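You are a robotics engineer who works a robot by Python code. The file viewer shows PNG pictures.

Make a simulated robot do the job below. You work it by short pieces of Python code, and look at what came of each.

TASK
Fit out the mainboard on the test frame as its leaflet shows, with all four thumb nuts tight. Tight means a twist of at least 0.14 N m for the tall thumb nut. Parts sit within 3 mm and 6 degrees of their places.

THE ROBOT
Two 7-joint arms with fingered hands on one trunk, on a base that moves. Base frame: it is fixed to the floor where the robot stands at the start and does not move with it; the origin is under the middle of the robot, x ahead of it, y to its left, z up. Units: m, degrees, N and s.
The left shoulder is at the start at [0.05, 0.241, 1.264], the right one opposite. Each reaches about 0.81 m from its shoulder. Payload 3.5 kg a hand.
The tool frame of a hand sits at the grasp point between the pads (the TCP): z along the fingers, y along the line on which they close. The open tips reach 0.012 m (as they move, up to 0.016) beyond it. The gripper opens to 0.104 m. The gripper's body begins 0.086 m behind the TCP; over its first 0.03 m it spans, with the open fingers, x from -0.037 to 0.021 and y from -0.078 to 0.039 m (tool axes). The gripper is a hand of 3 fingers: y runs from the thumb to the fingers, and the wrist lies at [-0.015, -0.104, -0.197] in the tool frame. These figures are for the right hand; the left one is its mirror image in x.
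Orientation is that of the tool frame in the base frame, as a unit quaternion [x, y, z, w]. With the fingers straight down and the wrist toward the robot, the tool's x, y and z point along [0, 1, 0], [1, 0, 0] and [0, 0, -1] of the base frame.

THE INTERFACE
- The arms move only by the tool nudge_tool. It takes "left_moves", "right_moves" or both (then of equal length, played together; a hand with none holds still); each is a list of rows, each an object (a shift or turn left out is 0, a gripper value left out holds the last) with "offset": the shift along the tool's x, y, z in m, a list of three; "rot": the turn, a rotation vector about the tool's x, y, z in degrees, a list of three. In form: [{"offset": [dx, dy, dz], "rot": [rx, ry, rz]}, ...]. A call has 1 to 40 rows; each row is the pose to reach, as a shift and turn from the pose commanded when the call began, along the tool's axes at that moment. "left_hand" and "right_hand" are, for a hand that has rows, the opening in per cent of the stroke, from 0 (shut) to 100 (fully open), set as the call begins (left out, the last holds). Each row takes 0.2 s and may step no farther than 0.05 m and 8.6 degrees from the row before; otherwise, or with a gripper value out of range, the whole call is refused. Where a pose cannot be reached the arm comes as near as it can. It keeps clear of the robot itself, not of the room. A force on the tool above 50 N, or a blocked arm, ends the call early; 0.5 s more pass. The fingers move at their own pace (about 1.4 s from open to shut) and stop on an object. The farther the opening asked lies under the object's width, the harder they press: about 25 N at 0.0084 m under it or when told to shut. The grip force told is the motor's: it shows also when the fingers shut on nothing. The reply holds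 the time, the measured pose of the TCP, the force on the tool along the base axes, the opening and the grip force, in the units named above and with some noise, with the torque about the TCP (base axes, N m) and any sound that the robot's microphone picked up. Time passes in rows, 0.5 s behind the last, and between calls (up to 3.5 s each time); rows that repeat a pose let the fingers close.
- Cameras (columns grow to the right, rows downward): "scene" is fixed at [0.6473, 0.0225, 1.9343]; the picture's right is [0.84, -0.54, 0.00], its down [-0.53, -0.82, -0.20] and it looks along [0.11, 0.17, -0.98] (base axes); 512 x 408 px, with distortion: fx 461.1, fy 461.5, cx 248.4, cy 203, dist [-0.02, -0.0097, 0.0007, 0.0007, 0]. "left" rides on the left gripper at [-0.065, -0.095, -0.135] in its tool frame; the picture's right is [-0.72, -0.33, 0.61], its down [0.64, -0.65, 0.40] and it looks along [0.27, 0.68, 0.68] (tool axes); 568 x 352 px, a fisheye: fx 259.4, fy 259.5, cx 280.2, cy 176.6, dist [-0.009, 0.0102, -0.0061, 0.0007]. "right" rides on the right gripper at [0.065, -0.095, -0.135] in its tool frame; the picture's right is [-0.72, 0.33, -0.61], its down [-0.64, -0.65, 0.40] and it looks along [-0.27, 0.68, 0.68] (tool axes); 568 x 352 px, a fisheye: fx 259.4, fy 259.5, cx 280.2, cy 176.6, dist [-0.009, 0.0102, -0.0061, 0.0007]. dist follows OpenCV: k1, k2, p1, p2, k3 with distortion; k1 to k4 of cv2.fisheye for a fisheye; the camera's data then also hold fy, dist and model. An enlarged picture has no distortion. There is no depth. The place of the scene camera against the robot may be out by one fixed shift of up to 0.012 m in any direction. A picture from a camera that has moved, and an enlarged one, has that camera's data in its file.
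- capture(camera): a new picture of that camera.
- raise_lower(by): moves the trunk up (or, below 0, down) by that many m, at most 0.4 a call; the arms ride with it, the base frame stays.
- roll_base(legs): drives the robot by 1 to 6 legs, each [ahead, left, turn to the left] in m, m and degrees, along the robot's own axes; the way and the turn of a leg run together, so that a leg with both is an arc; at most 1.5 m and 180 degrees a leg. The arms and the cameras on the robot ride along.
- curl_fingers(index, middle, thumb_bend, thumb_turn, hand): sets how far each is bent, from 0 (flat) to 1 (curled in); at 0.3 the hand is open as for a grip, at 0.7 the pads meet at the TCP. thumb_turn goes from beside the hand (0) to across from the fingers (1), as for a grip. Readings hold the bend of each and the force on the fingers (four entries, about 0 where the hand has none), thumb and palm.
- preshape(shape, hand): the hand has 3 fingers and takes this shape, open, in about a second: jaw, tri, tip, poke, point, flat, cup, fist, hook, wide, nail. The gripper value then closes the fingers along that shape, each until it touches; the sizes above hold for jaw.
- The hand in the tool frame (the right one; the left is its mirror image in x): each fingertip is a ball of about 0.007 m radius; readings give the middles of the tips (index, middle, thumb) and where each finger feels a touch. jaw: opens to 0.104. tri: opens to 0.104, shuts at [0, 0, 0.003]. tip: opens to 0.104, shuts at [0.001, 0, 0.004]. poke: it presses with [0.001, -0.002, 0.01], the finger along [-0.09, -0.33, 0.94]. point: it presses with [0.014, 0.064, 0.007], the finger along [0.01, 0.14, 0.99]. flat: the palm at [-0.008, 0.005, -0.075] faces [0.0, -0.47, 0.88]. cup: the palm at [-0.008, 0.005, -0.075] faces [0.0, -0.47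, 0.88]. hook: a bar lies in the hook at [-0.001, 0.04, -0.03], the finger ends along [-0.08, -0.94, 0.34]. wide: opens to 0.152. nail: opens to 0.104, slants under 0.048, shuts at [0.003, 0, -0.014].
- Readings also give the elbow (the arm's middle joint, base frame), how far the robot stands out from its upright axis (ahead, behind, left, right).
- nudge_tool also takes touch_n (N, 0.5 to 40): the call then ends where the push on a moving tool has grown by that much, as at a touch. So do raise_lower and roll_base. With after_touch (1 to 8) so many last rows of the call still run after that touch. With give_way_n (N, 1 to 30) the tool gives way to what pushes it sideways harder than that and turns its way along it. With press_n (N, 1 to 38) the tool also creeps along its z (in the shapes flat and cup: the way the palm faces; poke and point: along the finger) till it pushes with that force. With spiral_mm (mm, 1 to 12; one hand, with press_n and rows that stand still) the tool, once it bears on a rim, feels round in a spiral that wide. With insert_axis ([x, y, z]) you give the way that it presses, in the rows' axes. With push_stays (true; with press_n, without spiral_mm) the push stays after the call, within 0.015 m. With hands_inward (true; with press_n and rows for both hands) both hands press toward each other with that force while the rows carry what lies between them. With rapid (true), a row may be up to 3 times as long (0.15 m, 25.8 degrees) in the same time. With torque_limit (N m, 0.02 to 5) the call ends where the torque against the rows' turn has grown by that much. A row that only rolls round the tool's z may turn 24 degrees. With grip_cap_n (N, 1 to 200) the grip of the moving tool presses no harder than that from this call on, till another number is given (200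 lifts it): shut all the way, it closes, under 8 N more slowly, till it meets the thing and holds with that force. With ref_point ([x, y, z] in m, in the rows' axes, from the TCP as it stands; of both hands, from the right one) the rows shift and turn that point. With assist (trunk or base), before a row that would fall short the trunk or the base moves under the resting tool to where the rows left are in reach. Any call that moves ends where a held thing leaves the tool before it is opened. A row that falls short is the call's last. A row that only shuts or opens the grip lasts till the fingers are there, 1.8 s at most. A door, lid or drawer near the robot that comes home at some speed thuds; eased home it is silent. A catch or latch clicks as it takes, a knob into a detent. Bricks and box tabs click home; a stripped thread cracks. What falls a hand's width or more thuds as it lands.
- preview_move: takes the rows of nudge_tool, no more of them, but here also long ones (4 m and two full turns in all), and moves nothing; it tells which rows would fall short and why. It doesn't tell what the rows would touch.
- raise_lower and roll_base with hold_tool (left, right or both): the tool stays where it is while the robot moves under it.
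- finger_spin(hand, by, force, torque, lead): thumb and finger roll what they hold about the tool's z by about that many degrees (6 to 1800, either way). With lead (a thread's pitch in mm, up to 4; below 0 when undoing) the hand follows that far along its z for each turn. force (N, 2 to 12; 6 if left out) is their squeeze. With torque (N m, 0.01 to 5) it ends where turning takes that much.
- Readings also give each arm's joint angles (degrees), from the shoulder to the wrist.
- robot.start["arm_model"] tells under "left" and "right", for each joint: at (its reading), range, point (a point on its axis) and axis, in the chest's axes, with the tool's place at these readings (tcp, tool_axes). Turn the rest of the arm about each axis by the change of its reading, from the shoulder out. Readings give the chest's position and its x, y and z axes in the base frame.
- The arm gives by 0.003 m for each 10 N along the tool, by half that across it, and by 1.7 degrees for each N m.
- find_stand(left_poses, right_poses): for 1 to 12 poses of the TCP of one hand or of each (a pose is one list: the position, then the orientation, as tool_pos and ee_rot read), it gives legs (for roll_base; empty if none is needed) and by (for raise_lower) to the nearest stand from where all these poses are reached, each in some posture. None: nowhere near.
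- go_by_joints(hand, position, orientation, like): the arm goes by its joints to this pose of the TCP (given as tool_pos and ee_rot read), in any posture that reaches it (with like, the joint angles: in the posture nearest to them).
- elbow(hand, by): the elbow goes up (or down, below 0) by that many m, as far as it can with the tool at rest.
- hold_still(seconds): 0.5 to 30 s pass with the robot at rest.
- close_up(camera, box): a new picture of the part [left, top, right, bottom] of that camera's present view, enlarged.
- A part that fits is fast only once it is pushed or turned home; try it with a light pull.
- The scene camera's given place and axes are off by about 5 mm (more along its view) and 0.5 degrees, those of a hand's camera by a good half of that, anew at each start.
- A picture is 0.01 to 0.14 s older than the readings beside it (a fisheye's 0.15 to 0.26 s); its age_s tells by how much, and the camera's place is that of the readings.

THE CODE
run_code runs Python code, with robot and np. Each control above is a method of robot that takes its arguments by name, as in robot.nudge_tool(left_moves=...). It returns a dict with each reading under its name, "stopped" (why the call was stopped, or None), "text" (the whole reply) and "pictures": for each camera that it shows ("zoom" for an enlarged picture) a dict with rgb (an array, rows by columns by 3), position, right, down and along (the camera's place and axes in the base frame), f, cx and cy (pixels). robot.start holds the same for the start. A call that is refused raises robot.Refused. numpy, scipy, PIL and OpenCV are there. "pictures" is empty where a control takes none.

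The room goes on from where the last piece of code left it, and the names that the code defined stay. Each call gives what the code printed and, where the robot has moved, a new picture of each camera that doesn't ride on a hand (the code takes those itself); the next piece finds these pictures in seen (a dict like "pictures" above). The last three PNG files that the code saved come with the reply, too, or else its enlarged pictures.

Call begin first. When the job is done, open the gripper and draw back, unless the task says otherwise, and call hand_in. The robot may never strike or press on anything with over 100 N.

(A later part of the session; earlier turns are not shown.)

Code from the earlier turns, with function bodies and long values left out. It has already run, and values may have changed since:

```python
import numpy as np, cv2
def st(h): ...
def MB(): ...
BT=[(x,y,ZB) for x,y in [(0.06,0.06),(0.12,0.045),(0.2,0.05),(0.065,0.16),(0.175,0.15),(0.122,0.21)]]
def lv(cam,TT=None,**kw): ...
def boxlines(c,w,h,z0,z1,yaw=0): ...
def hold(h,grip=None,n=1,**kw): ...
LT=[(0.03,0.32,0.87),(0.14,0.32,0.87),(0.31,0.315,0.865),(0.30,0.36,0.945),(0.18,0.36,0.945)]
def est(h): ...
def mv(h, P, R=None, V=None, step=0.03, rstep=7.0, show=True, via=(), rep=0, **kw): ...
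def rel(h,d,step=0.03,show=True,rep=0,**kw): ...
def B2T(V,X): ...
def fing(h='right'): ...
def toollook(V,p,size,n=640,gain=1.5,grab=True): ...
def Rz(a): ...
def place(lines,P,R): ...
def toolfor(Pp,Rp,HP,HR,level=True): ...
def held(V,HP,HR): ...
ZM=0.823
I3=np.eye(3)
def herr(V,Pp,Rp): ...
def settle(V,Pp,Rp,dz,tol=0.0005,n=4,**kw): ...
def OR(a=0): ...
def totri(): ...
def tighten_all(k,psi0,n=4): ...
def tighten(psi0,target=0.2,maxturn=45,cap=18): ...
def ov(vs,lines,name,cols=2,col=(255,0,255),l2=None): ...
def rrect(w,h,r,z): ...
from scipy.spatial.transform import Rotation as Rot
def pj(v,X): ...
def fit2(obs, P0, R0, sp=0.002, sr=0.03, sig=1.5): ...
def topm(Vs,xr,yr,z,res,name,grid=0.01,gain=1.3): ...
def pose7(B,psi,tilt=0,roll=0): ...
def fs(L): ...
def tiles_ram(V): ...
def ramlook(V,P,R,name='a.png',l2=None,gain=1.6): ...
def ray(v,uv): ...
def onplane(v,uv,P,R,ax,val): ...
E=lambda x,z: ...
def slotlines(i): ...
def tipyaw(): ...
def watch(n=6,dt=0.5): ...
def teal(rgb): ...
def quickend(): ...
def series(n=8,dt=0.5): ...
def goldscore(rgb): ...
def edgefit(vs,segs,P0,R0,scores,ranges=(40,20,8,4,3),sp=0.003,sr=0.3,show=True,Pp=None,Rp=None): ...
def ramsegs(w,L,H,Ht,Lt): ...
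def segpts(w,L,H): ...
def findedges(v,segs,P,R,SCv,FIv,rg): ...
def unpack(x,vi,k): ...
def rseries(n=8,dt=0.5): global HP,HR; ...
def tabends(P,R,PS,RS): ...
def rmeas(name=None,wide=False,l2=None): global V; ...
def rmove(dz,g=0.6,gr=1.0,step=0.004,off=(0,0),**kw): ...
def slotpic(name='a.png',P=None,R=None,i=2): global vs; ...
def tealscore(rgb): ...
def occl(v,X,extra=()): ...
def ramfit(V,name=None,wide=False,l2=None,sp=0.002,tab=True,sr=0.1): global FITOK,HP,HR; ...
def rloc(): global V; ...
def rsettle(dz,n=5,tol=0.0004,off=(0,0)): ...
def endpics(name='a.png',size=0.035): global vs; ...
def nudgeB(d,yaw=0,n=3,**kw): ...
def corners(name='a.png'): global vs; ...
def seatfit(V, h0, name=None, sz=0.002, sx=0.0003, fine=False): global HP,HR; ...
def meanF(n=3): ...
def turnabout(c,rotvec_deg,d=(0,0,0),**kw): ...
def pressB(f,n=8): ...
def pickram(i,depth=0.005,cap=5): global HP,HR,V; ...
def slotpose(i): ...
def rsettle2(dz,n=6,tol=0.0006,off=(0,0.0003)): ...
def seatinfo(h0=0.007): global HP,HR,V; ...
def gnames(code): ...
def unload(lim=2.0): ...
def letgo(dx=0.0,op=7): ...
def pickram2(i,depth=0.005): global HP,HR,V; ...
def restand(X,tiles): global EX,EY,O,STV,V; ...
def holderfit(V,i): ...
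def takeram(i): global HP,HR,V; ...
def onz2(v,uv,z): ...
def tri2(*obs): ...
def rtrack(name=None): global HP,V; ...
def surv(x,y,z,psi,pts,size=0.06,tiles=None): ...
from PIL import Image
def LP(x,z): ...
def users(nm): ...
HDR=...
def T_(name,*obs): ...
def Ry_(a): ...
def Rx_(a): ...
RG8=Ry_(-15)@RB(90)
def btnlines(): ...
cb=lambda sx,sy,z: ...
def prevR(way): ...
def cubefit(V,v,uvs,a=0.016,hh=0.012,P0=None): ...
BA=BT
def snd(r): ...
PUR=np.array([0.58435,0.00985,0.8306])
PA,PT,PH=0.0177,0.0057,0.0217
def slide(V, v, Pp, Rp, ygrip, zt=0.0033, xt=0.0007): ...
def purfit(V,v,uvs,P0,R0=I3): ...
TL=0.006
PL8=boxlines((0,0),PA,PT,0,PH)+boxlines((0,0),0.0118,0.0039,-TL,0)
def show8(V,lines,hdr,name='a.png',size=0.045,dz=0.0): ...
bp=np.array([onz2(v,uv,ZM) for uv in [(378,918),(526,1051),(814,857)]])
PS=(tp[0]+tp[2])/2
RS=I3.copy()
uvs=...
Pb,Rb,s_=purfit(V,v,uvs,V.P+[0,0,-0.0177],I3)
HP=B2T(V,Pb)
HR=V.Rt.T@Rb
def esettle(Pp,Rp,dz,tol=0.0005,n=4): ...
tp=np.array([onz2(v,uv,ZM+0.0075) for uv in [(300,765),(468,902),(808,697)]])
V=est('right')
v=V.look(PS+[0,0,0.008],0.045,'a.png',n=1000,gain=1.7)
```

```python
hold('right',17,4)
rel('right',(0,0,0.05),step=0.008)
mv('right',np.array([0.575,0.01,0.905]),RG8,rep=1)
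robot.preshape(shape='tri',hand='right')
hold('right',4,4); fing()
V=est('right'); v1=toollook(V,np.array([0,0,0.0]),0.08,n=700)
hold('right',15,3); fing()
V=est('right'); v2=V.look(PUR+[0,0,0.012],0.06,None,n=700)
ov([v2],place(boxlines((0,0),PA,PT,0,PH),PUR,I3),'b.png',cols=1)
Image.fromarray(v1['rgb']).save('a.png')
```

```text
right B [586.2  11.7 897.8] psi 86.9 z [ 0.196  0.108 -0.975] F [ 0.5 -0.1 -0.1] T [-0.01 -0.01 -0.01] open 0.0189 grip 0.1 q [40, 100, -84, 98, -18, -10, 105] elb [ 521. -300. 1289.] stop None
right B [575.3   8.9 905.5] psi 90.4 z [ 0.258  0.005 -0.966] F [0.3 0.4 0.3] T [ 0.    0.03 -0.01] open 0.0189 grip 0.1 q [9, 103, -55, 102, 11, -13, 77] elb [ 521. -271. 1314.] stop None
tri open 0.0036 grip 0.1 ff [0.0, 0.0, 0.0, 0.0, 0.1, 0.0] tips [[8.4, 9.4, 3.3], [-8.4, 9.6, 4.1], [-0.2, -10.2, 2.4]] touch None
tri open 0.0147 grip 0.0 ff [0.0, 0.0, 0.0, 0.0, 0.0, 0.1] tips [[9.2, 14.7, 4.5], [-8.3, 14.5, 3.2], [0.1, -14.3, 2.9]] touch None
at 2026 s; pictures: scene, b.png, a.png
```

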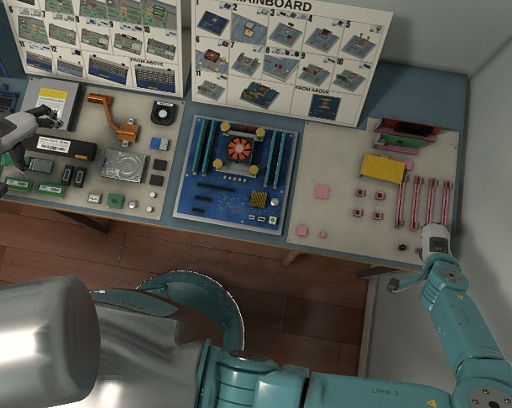

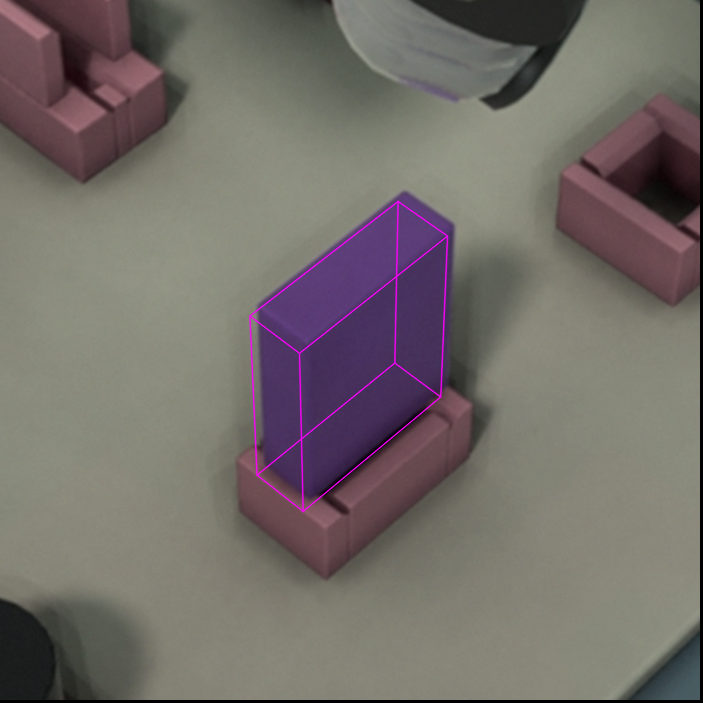

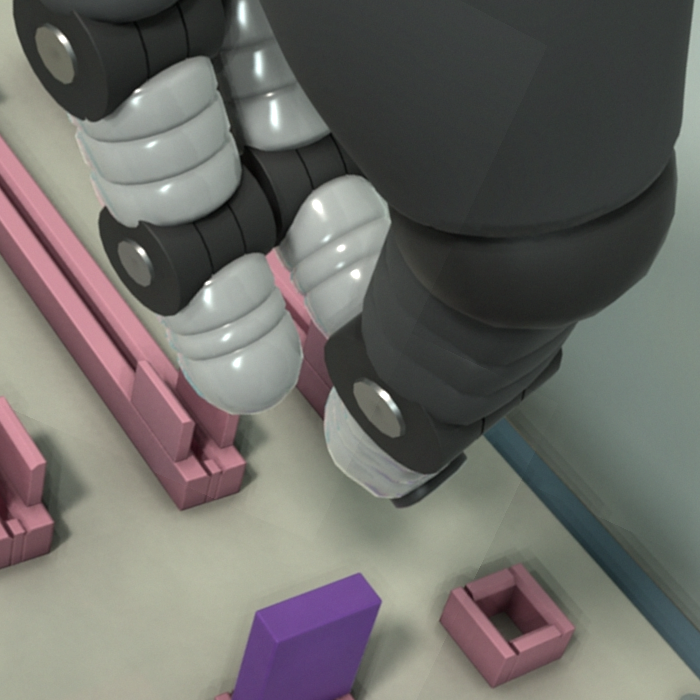

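```python
PUR=np.array([0.5848,0.0102,0.8306])
ball=np.array([0.0,-0.0002,0.0034])
Pg=PUR+[0,0,0.012]-RG8@ball
mv('right',Pg+[0,0,0.022],RG8,step=0.01,rep=3)
mv('right',Pg,RG8,step=0.004,rep=3,touch_n=1.5)
V=est('right'); e=Pg-V.P; print(np.round(e*1000,2))
fing()
v=V.look(PUR+[0,0,0.011],0.05,'b.png',n=1000)
ov([v],place(boxlines((0,0),PA,PT,0,PH),PUR,I3),'a.png',cols=1)
```

```text
right B [583.6  11.  868. ] psi 90.0 z [ 0.258  0.002 -0.966] F [ 0.4 -0.  -0.8] T [ 0.01 -0.01  0.02] open 0.0147 grip 0.1 q [9, 96, -55, 95, 9, -12, 76] elb [ 522. -270. 1276.] stop None
right B [584.6   9.6 846.4] psi 90.0 z [ 0.258  0.002 -0.966] F [ 0.4 -1.6 -0.2] T [-0.04 -0.01  0.  ] open 0.0147 grip 0.0 q [10, 92, -56, 92, 5, -12, 77] elb [ 521. -268. 1258.] stop None
[ 0.03  1.23 -1.09]
tri open 0.0147 grip 0.0 ff [0.1, 0.0, 0.0, 0.0, 0.0, 0.1] tips [[9.2, 14.7, 4.5], [-8.3, 14.5, 3.2], [0.1, -14.3, 2.9]] touch None
at 2030 s; pictures: scene, b.png, a.png
```

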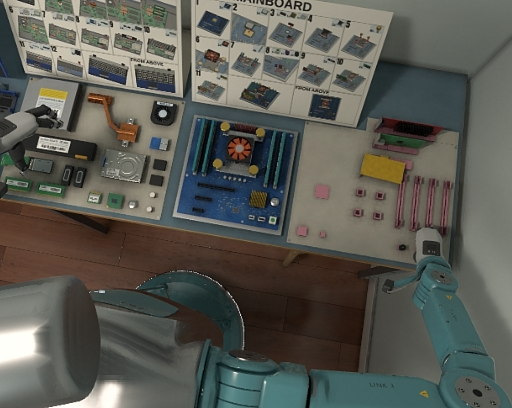

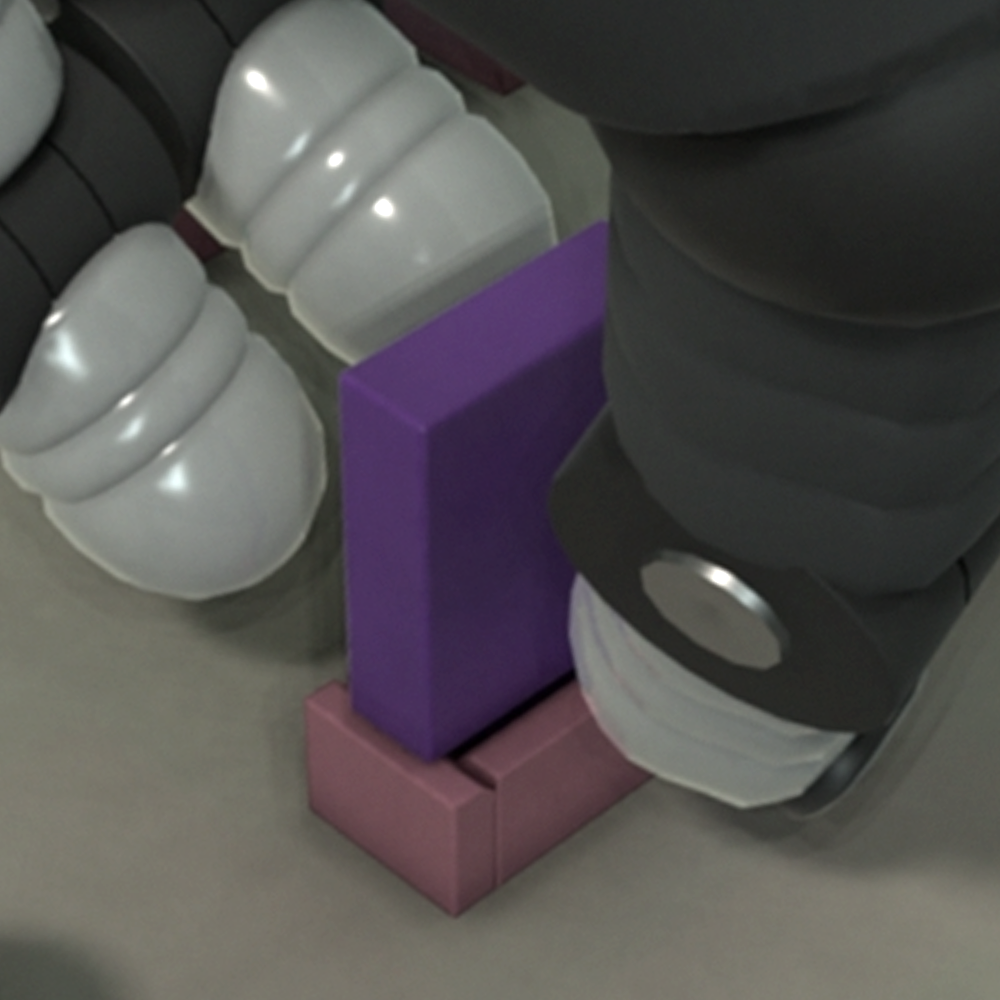

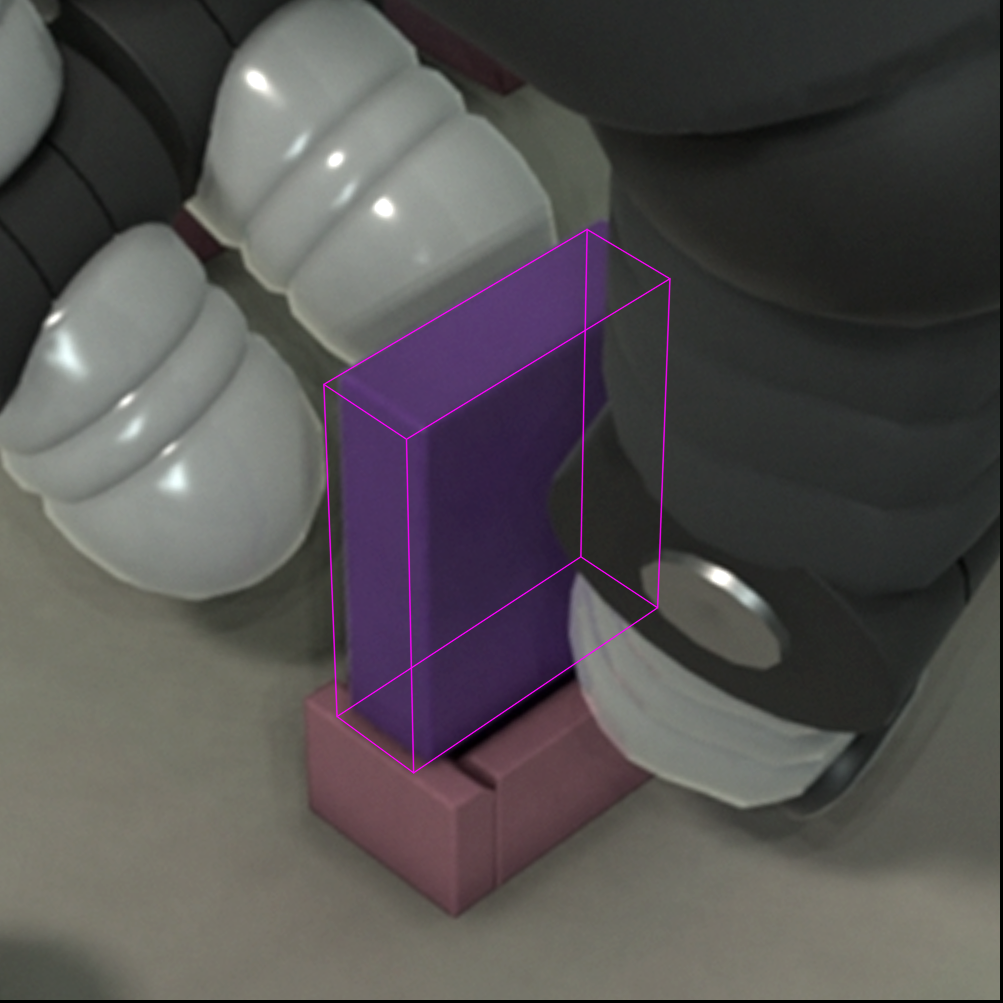

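```python
def purpos(v,tBL,tFL,bBL,bFL,z0=0.8306):
    ps=[onz2(v,tBL,z0+PH)+[PA/2,-PT/2,-PH],onz2(v,tFL,z0+PH)+[PA/2,PT/2,-PH],onz2(v,bBL,z0)+[PA/2,-PT/2,0],onz2(v,bFL,z0)+[PA/2,PT/2,0]]
    return np.mean(ps,0)
Pn=purpos(v,(341,375),(427,430),(353,708),(432,764)); print(np.round(Pn*1000,2))
e=Pn+[0,0,0.012]-RG8@ball-V.P; print(np.round(e*1000,2))
P_before=V.P.copy()
nudgeB(list(e*0.85)); V=est('right'); print('left',np.round((e-(V.P-P_before))*1000,2))
v=V.look(PUR+[0,0,0.011],0.05,'b.png',n=1000)
ov([v],place(boxlines((0,0),PA,PT,0,PH),V.P+RG8@ball-[0,0,0.012],I3),'a.png',cols=1)
```

```text
[585.87  10.03 830.6 ]
[ 1.1   1.06 -1.09]
left [0.86 0.34 1.1 ]
at 2031 s; pictures: scene, b.png, a.png
```

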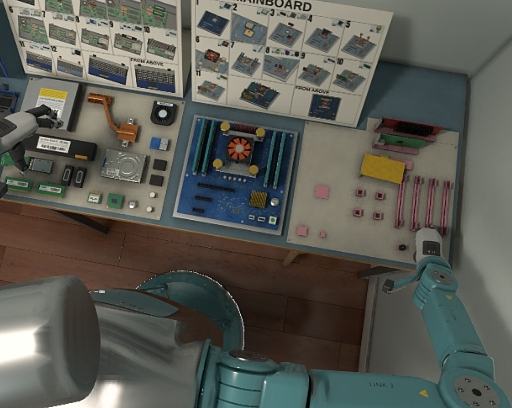

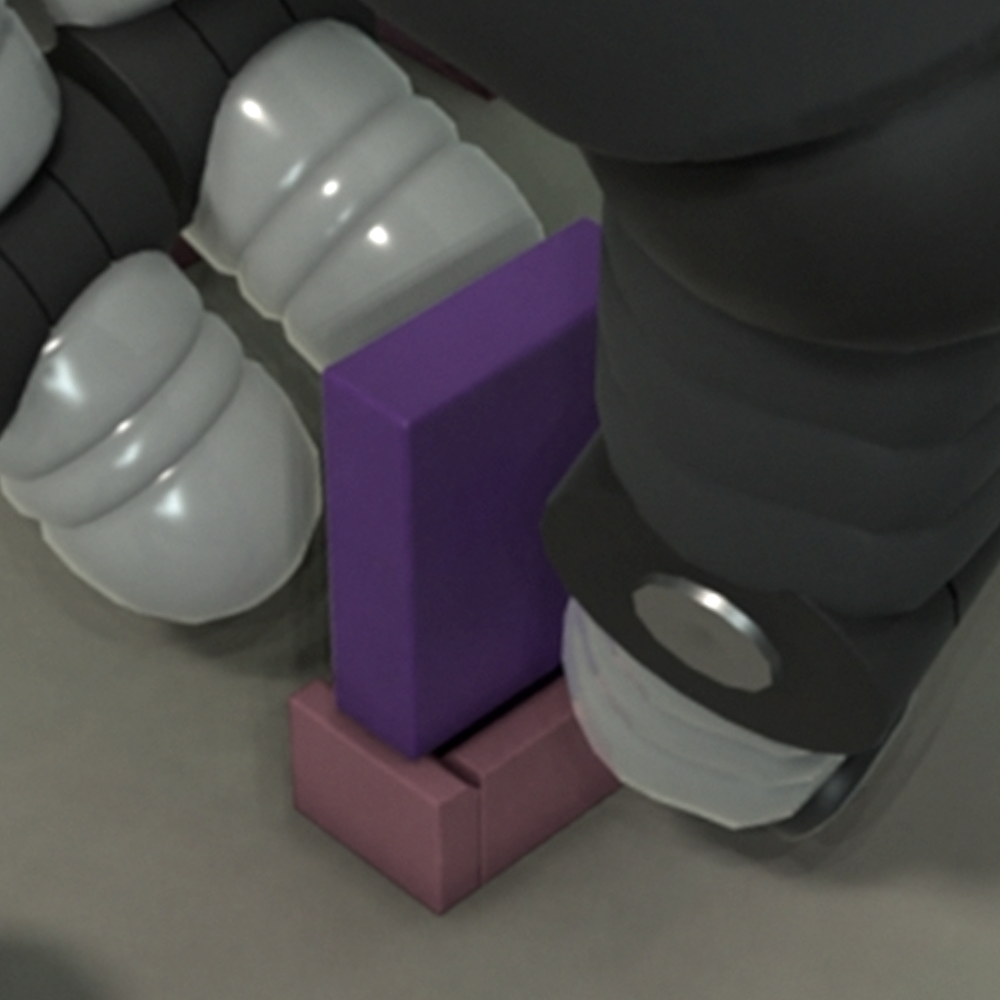

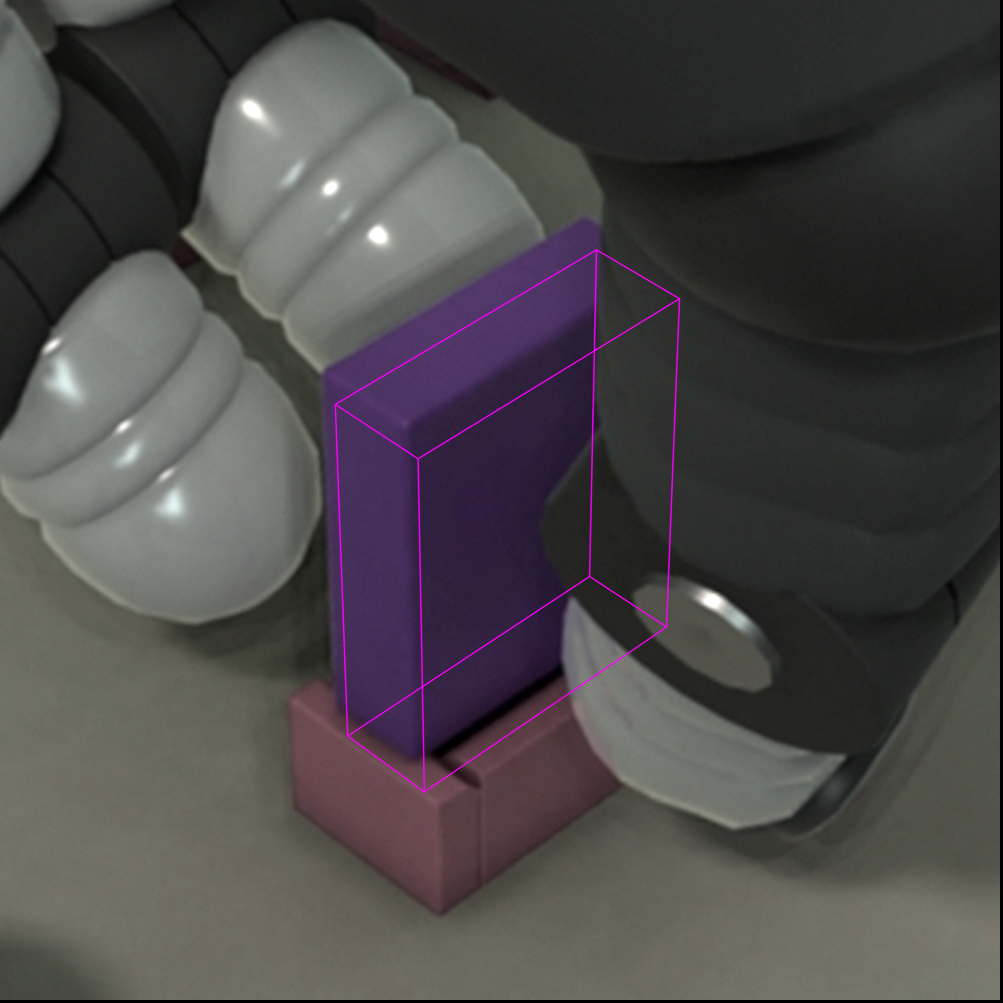

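```python
Pn=purpos(v,(324,370),(407,425),(337,704),(416,760)); 
e=Pn+[0,0,0.012]-RG8@ball-V.P; print(np.round(e*1000,2))
nudgeB([e[0]*0.7,e[1]*0.7,0.0003])
hold('right',0,8,grip_cap_n=6); fing(); st('right')
V=est('right'); v1=V.look(PUR+[0,0,0.009],0.045,None,n=700)
Pg0=V.P.copy()
rel('right',(0,0,0.03),step=0.004,rep=2); fing()
V=est('right'); v2=V.look(PUR+[0,0,0.039],0.045,None,n=700)
Image.fromarray(np.hstack([v1['rgb'],v2['rgb']])).save('a.png')
print(np.round((Pn-Pg0)*1000,2))
```

```text
[0.46 1.16 1.1 ]
tri open 0.0025 grip 6.1 ff [3.4, 3.0, 0.0, 0.0, 6.4, 0.1] tips [[8.7, 7.9, 4.2], [-8.8, 8.6, 4.3], [-0.5, -9.2, 2.8]] touch [[0.0089, 0.0018, 0.0047], [-0.0097, 0.0025, 0.004], [-0.0009, -0.0034, 0.0037]]
right B [584.5  12.5 845.4] psi 90.0 z [ 0.258  0.002 -0.966] F [ 0.5 -0.7  0.7] T [0.   0.03 0.  ] open 0.0025 grip 6.1 q [10, 91, -56, 91, 6, -12, 76] elb [ 518. -269. 1259.] stop None
right B [582.3  12.9 874.2] psi 90.0 z [ 0.258  0.002 -0.966] F [ 0.1 -0.  -0.4] T [ 0.03 -0.02  0.01] open 0.0024 grip 5.3 q [9, 96, -55, 95, 11, -12, 74] elb [ 519. -272. 1284.] stop None
tri open 0.0024 grip 5.3 ff [3.4, 2.9, 0.0, 0.1, 6.3, 0.1] tips [[8.7, 7.9, 4.2], [-8.8, 8.6, 4.3], [-0.5, -9.2, 2.8]] touch [[0.0085, 0.0033, 0.0047], [-0.0087, 0.0035, 0.0039], [0.0002, -0.0038, 0.0033]]
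[  1.28  -0.84 -15.16]
at 2036 s; pictures: scene, a.png
```

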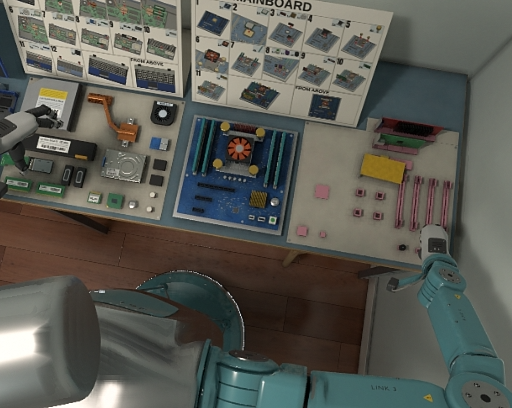

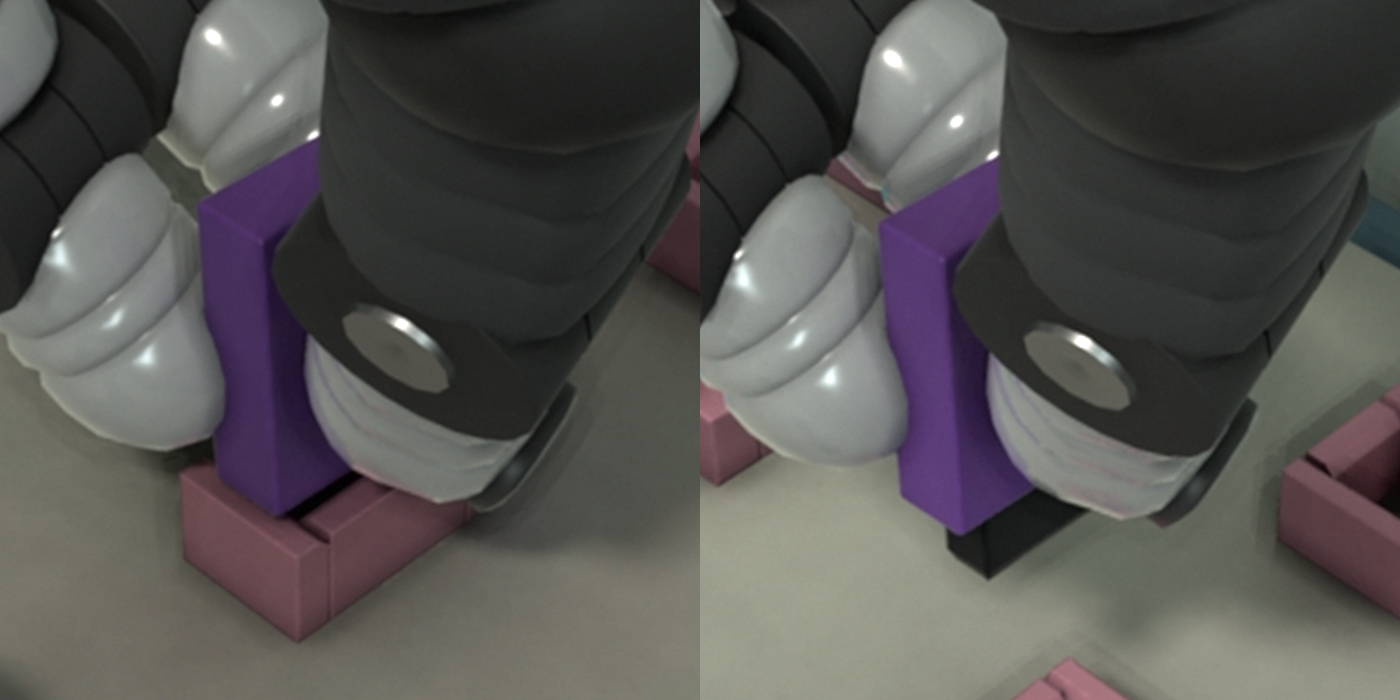

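```python
rel('right',(-0.02,0,0.045),step=0.015)
mv('right',np.array([0.29,0.018,0.94]),RG8,step=0.025,rep=1)
restand(-0.10,BT+LT[:4])
mv('right',np.array([0.2025,0.0195,0.92]),RG8,step=0.01,rep=1)
mv('right',np.array([0.2025,0.0195,0.885]),RG8,step=0.008,rep=3)
V=lv('right',BT); fing()
v=V.look(V.P+[0,0,-0.016],0.05,'a.png',n=1100,gain=1.7)
```

```text
right B [564.7  12.  921. ] psi 89.9 z [ 0.262 -0.007 -0.965] F [0.  0.  0.3] T [ 0.02  0.01 -0.03] open 0.0024 grip 5.3 q [8, 105, -52, 105, 16, -16, 74] elb [ 517. -273. 1326.] stop None
right B [291.   20.5 941.5] psi 90.0 z [ 0.255  0.001 -0.967] F [1.3 0.4 0.7] T [0.   0.   0.03] open 0.0003 grip 6.3 q [18, 68, -42, 141, 17, -85, 59] elb [ 492. -235. 1144.] stop None
base (array([-0.0991, -0.3423]), np.float64(90.22389602884064)) None
loc right [198, 246] rms 0.24 sd [0.08 0.03 0.09] tcp [212.88  16.21 940.91] vs read [-0.7  0.7 -0.5] rot [ 0.04  0.01 -0.08]
frame moved [ 0.8 -1. ] 0.08 resid [[-0.0, 0.0, -0.5]]
loc right [242, 244] rms 0.27 sd [0.07 0.03 0.08] tcp [212.9   16.24 940.96] vs read [ 0.   0.  -0.5] rot [ 0.03 -0.    0.  ]
right B [212.3  16.3 940.5] psi 89.7 z [ 0.256  0.002 -0.967] F [-0.3  0.   0.6] T [-0.01  0.01  0.01] open 0.0003 grip 5.6 q [18, 68, -43, 141, 16, -85, 59] elb [ 411. -238. 1150.] stop None
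right B [203.1  19.4 919.5] psi 90.0 z [ 0.259  0.002 -0.966] F [ 1.3 -0.1 -0.3] T [0.   0.01 0.02] open 0.0003 grip 5.6 q [18, 64, -45, 138, 12, -84, 58] elb [ 399. -239. 1129.] stop None
right B [202.5  20.2 886.2] psi 90.0 z [ 0.259  0.002 -0.966] F [0.3 0.9 0.5] T [ 0.01  0.01 -0.01] open 0.0003 grip 6.2 q [15, 62, -47, 134, 7, -80, 59] elb [ 397. -242. 1116.] stop None
loc right [154, 29] rms 0.37 sd [0.11 0.05 0.08] tcp [202.59  19.93 886.71] vs read [ 0.  -0.2 -0.5] rot [0.12 0.14 0.05]
tri open 0.0003 grip 6.2 ff [2.8, 2.9, 0.0, 0.1, 5.7, 0.1] tips [[8.7, 7.9, 4.2], [-8.8, 8.6, 4.3], [-0.5, -9.2, 2.8]] touch [[0.0093, 0.0028, 0.0035], [-0.0092, 0.0035, 0.0042], [0.0003, -0.0025, 0.0036]]
at 2046 s; pictures: scene, a.png
```

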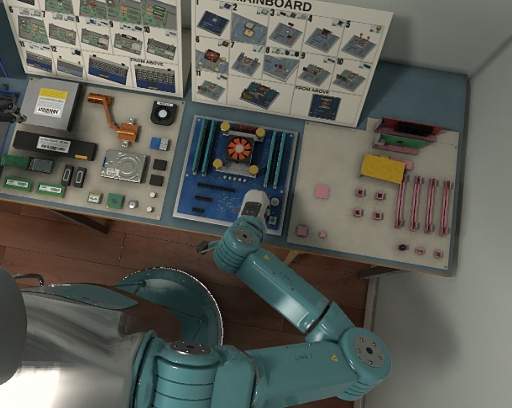

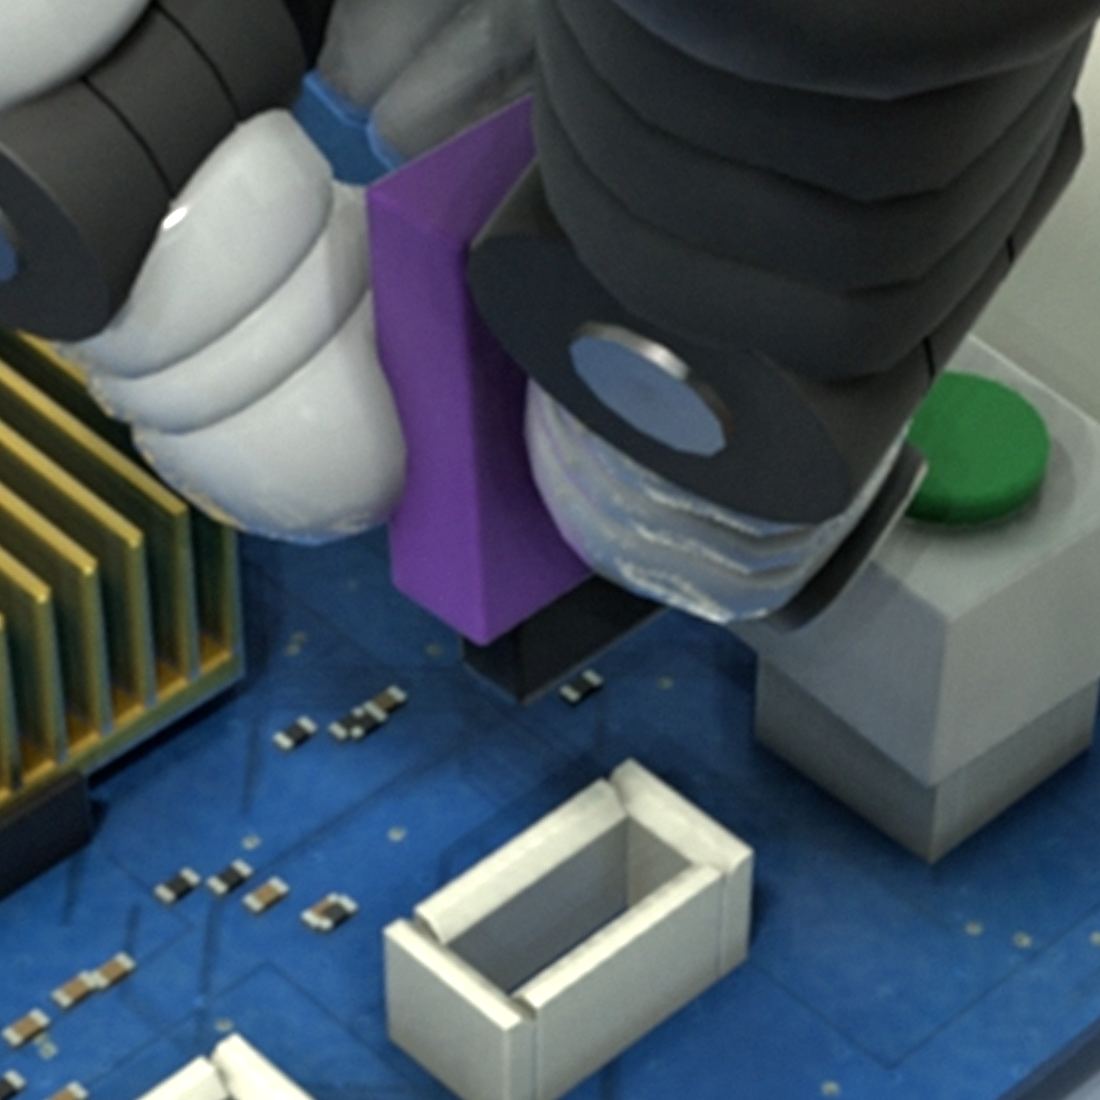

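```python
YG=-0.0001
def purfit(V,v,uvs,P0,R0=I3):
    a,t,hh=PA/2,PT/2,PH
    A_=lambda *x_:np.array(x_)
    mdl={'tBL':A_(-a,t,hh),'tFL':A_(-a,-t,hh),'bBL':A_(-a,t,0),'bFL':A_(-a,-t,0),
         'tB':np.array([A_(-a,t,hh),A_(a,t,hh)]),'bF':np.array([A_(-a,-t,0),A_(a,-t,0)]),'kF':np.array([A_(-0.0059,-0.00195,-TL),A_(0.0059,-0.00195,-TL)]),
         'kBL':A_(-0.0059,0.00195,-TL),'kFL':A_(-0.0059,-0.00195,-TL),'kFR':A_(0.0059,-0.00195,-TL)}
    Pp,Rp=fit2([(v,uv,mdl[k]) for k,uv in uvs.items()],P0,R0,sp=0.01,sr=0.2)
    P2_,s_=slide(V,v,Pp,Rp,YG,zt=0.0038,xt=0)
    print('scale',round(s_,4),'P-PS',np.round((P2_-PS)*1000,2),'rot',np.round(np.degrees(Rot.from_matrix(Rp@RS.T).as_rotvec()),2),'tab',np.round((P2_+Rp@[0,0,-TL]-PS)*1000,2),'rel tcp',np.round((P2_-V.P)*1000,2))
    return P2_,Rp,s_
PS=HDR['pur'].copy(); RS=Rz(-0.34)
uvs={'tBL':(368,191),'tFL':(461,245),'bBL':(393,586),'bFL':(483,647),'tB':(531,97),'bF':(596,574),'kBL':(463,662),'kFL':(523,703),'kF':(664,610)}
Pb,Rb,s_=purfit(V,v,uvs,V.P+[0.001,0,-0.015])
```

```text
res [-0.5 -1.8  0.4  2.   2.4 -0.1 -0.5 -0.8  0.2  1.5  0.4  1.3 -1.   1.2  0.3] 
 dP(model) mm [ 0.11 -1.03  0.62] +- [0.45 0.51 0.66] dR [-2.88  0.49 -0.36] +- [0.33 0.25 0.37]
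scale 1.0039 P-PS [ 1.7   1.03 22.33] rot [-2.88  0.5  -0.02] tab [ 1.65  0.73 16.34] rel tcp [  1.48  -0.65 -14.88]
at 2046 s; pictures: none, as the robot has not moved
```

```python
Pb=Pb-0.002*(Pb-np.array(v['position']))   # halfway between size fit and contact fit
HP=B2T(V,Pb); HR=V.Rt.T@Rb
V=settle(V,PS,RS,0.014,tol=0.001,n=2)
V=settle(V,PS,RS,0.008,tol=0.0004,n=4)
fing()
v=show8(V,PL8,(0.0168,0.0088),dz=0.002)
```

```text
held err [ 0.8  -0.1  13.58] rot [-0.44  0.02 -0.02] F [ 1.3  0.2 -0.2] None True
held err [0.72 0.51 7.76] rot [ 0.17 -0.39 -0.07] F [-0.7  0.3  0. ] None True
held err [0.56 0.37 7.55] rot [ 0.1   0.13 -0.08] F [ 0.3  0.4 -0.3] None True
held err [-0.52  0.24  7.56] rot [ 0.09  0.14 -0.06] F [ 0.2  0.6 -0.5] None True
held err [-0.51  0.03  7.61] rot [-0.36  0.05 -0.05] F [-0.1 -0.5 -1.3] None True
tri open 0.0014 grip 5.3 ff [3.5, 3.4, 0.0, 0.0, 7.0, 0.0] tips [[8.8, 6.8, 4.6], [-7.4, 8.2, 4.0], [-0.5, -9.2, 2.8]] touch [[0.0089, 0.0023, 0.004], [-0.0078, 0.0031, 0.003], [-0.0004, -0.0029, 0.0029]]
at 2051 s; pictures: scene, b.png, a.png
```

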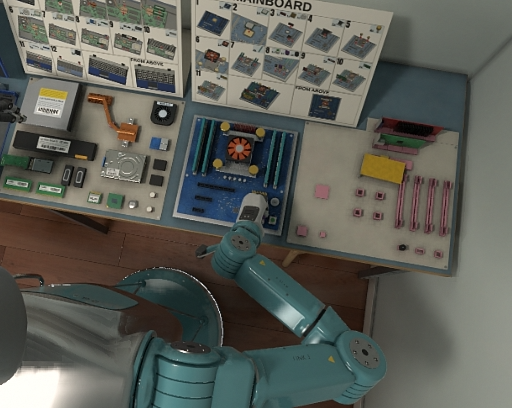

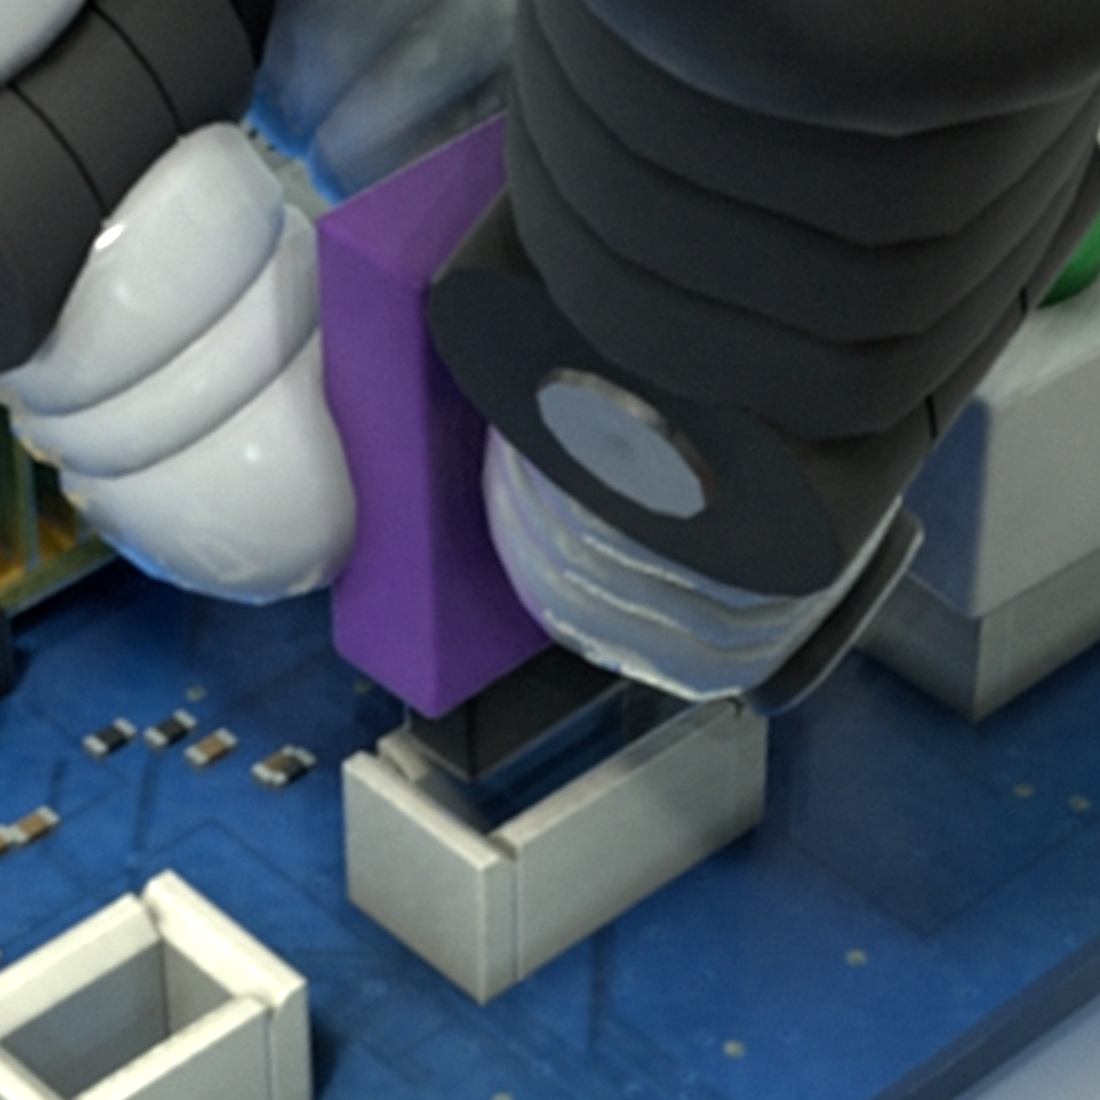

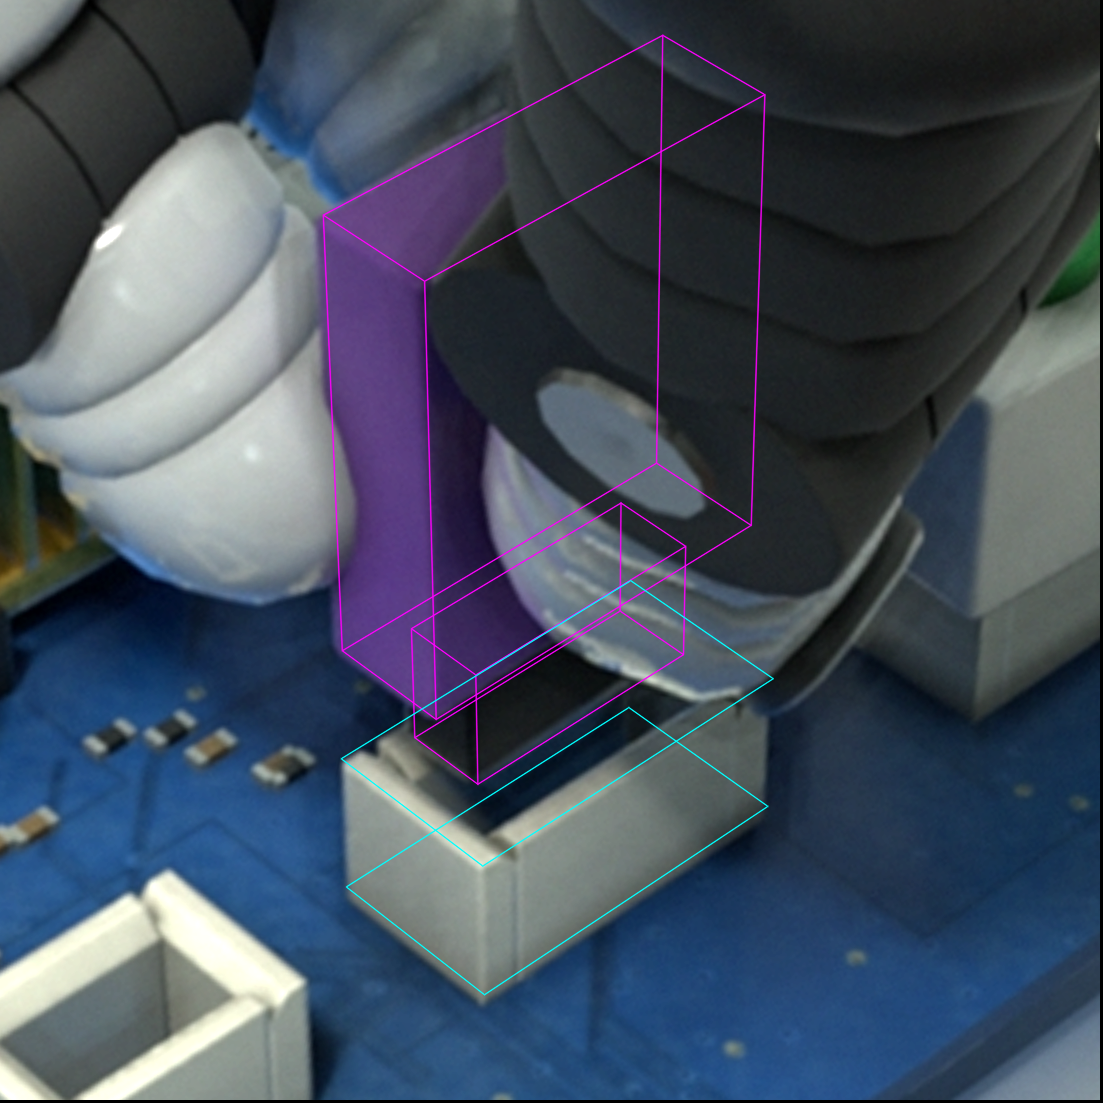

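```python
nudgeB([0.0003,-0.0005,0],yaw=-1.0)
V=lv('right',BA); herr(V,PS,RS)
rel('right',(0,0,-0.006),step=0.0007,touch_n=2.0)
V=lv('right',BA); herr(V,PS,RS); print(meanF()); fing()
v=show8(V,PL8,(0.0168,0.0088),dz=0.002)
```

```text
loc right [133, 19] rms 0.45 sd [0.1  0.05 0.08] tcp [200.53  17.69 871.65] vs read [-1.  -0.9 -0.9] rot [-0.03  0.09  0.12]
held err [-0.43 -0.8   7.52] rot [-0.39  0.04 -0.89] F [ 0.1  0.2 -0.8] None True
right B [200.5  18.2 870.2] psi 89.4 z [ 0.268  0.042 -0.963] F [-0.8  0.4  0.4] T [-0.01 -0.03  0.05] open 0.0001 grip 6.0 q [12, 60, -49, 132, 0, -79, 62] elb [ 391. -250. 1105.] stop stopped in row 6 (right hand): the force on the tool changed by as much as was asked; the commanded pose now lies on the row's line, as far along as the tool got
loc right [132, 24] rms 0.46 sd [0.1  0.05 0.08] tcp [201.17  17.81 869.55] vs read [-0.4  0.2 -0.6] rot [0.05 0.22 0.08]
held err [ 0.2  -0.68  5.42] rot [-0.41  0.07 -0.86] F [-0.8  0.4  0.4] stopped in row 6 (right hand): the force on the tool changed by as much as was asked; the commanded pose now lies on the row's line, as far along as the tool got True
[-0.5736  0.2896  0.42  ]
tri open 0.0001 grip 5.9 ff [3.8, 2.7, 0.0, 0.0, 6.0, 0.1] tips [[8.7, 8.5, 4.2], [-9.0, 7.7, 3.8], [0.5, -9.3, 3.5]] touch [[0.0096, 0.0027, 0.0049], [-0.009, 0.0032, 0.0045], [0.0003, -0.0029, 0.0041]]
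at 2054 s; pictures: scene, b.png, a.png
```

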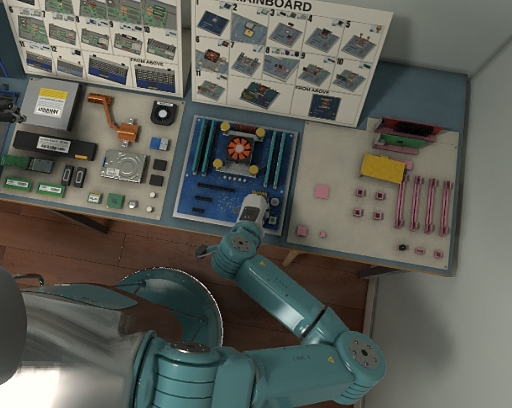

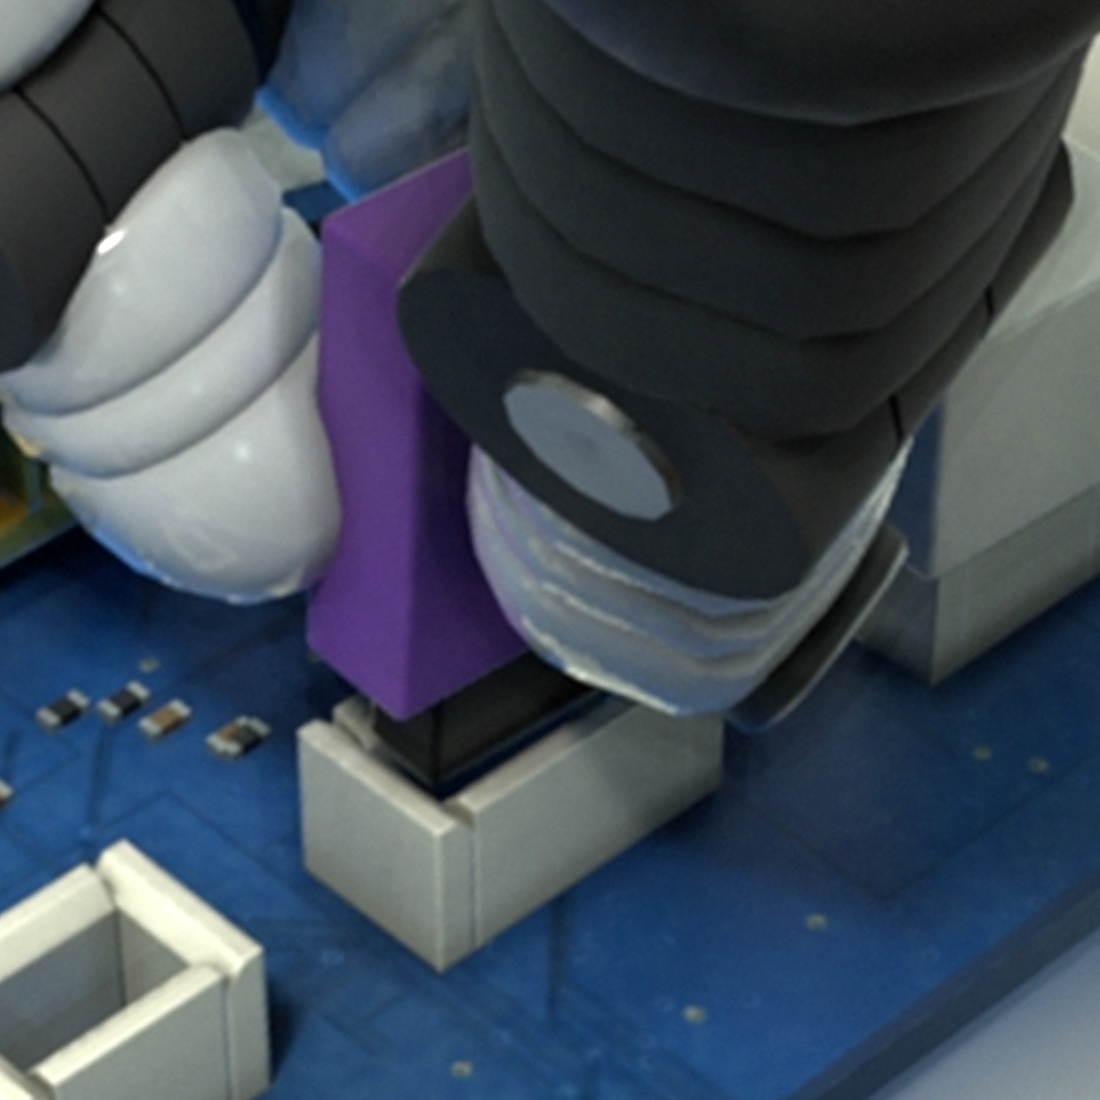

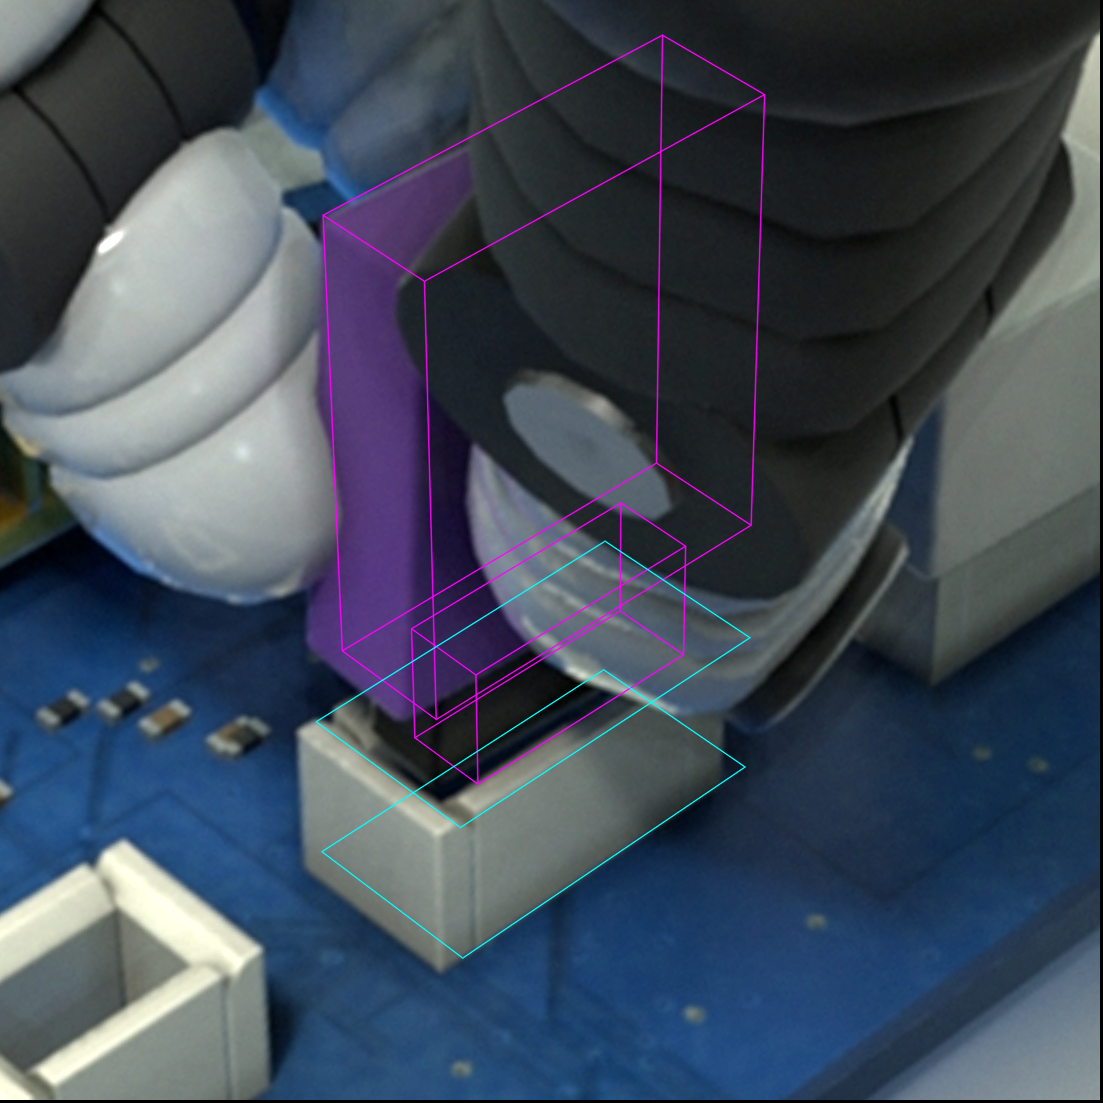

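```python
nudgeB([-0.0008,0.0002,0])
pressB(4,6)
print(meanF()); fing()
V=lv('right',BA); herr(V,PS,RS)
v=show8(V,PL8,(0.0168,0.0088),dz=0.002)
```

```text
[0.629  0.1254 3.89  ]
tri open 0.0001 grip 5.9 ff [3.6, 3.9, 0.0, 0.0, 7.3, 0.0] tips [[8.7, 8.5, 4.2], [-9.0, 7.7, 3.8], [0.1, -8.6, 2.7]] touch [[0.0085, 0.0028, 0.0041], [-0.009, 0.0037, 0.0037], [-0.0008, -0.0029, 0.0033]]
loc right [114, 23] rms 0.37 sd [0.11 0.05 0.08] tcp [200.52  17.64 868.17] vs read [-0.5  0.3 -0.6] rot [0.07 0.16 0.15]
held err [-0.44 -0.8   4.04] rot [-0.23  0.03 -0.87] F [0.7 0.2 5. ] None True
at 2057 s; pictures: scene, b.png, a.png
```

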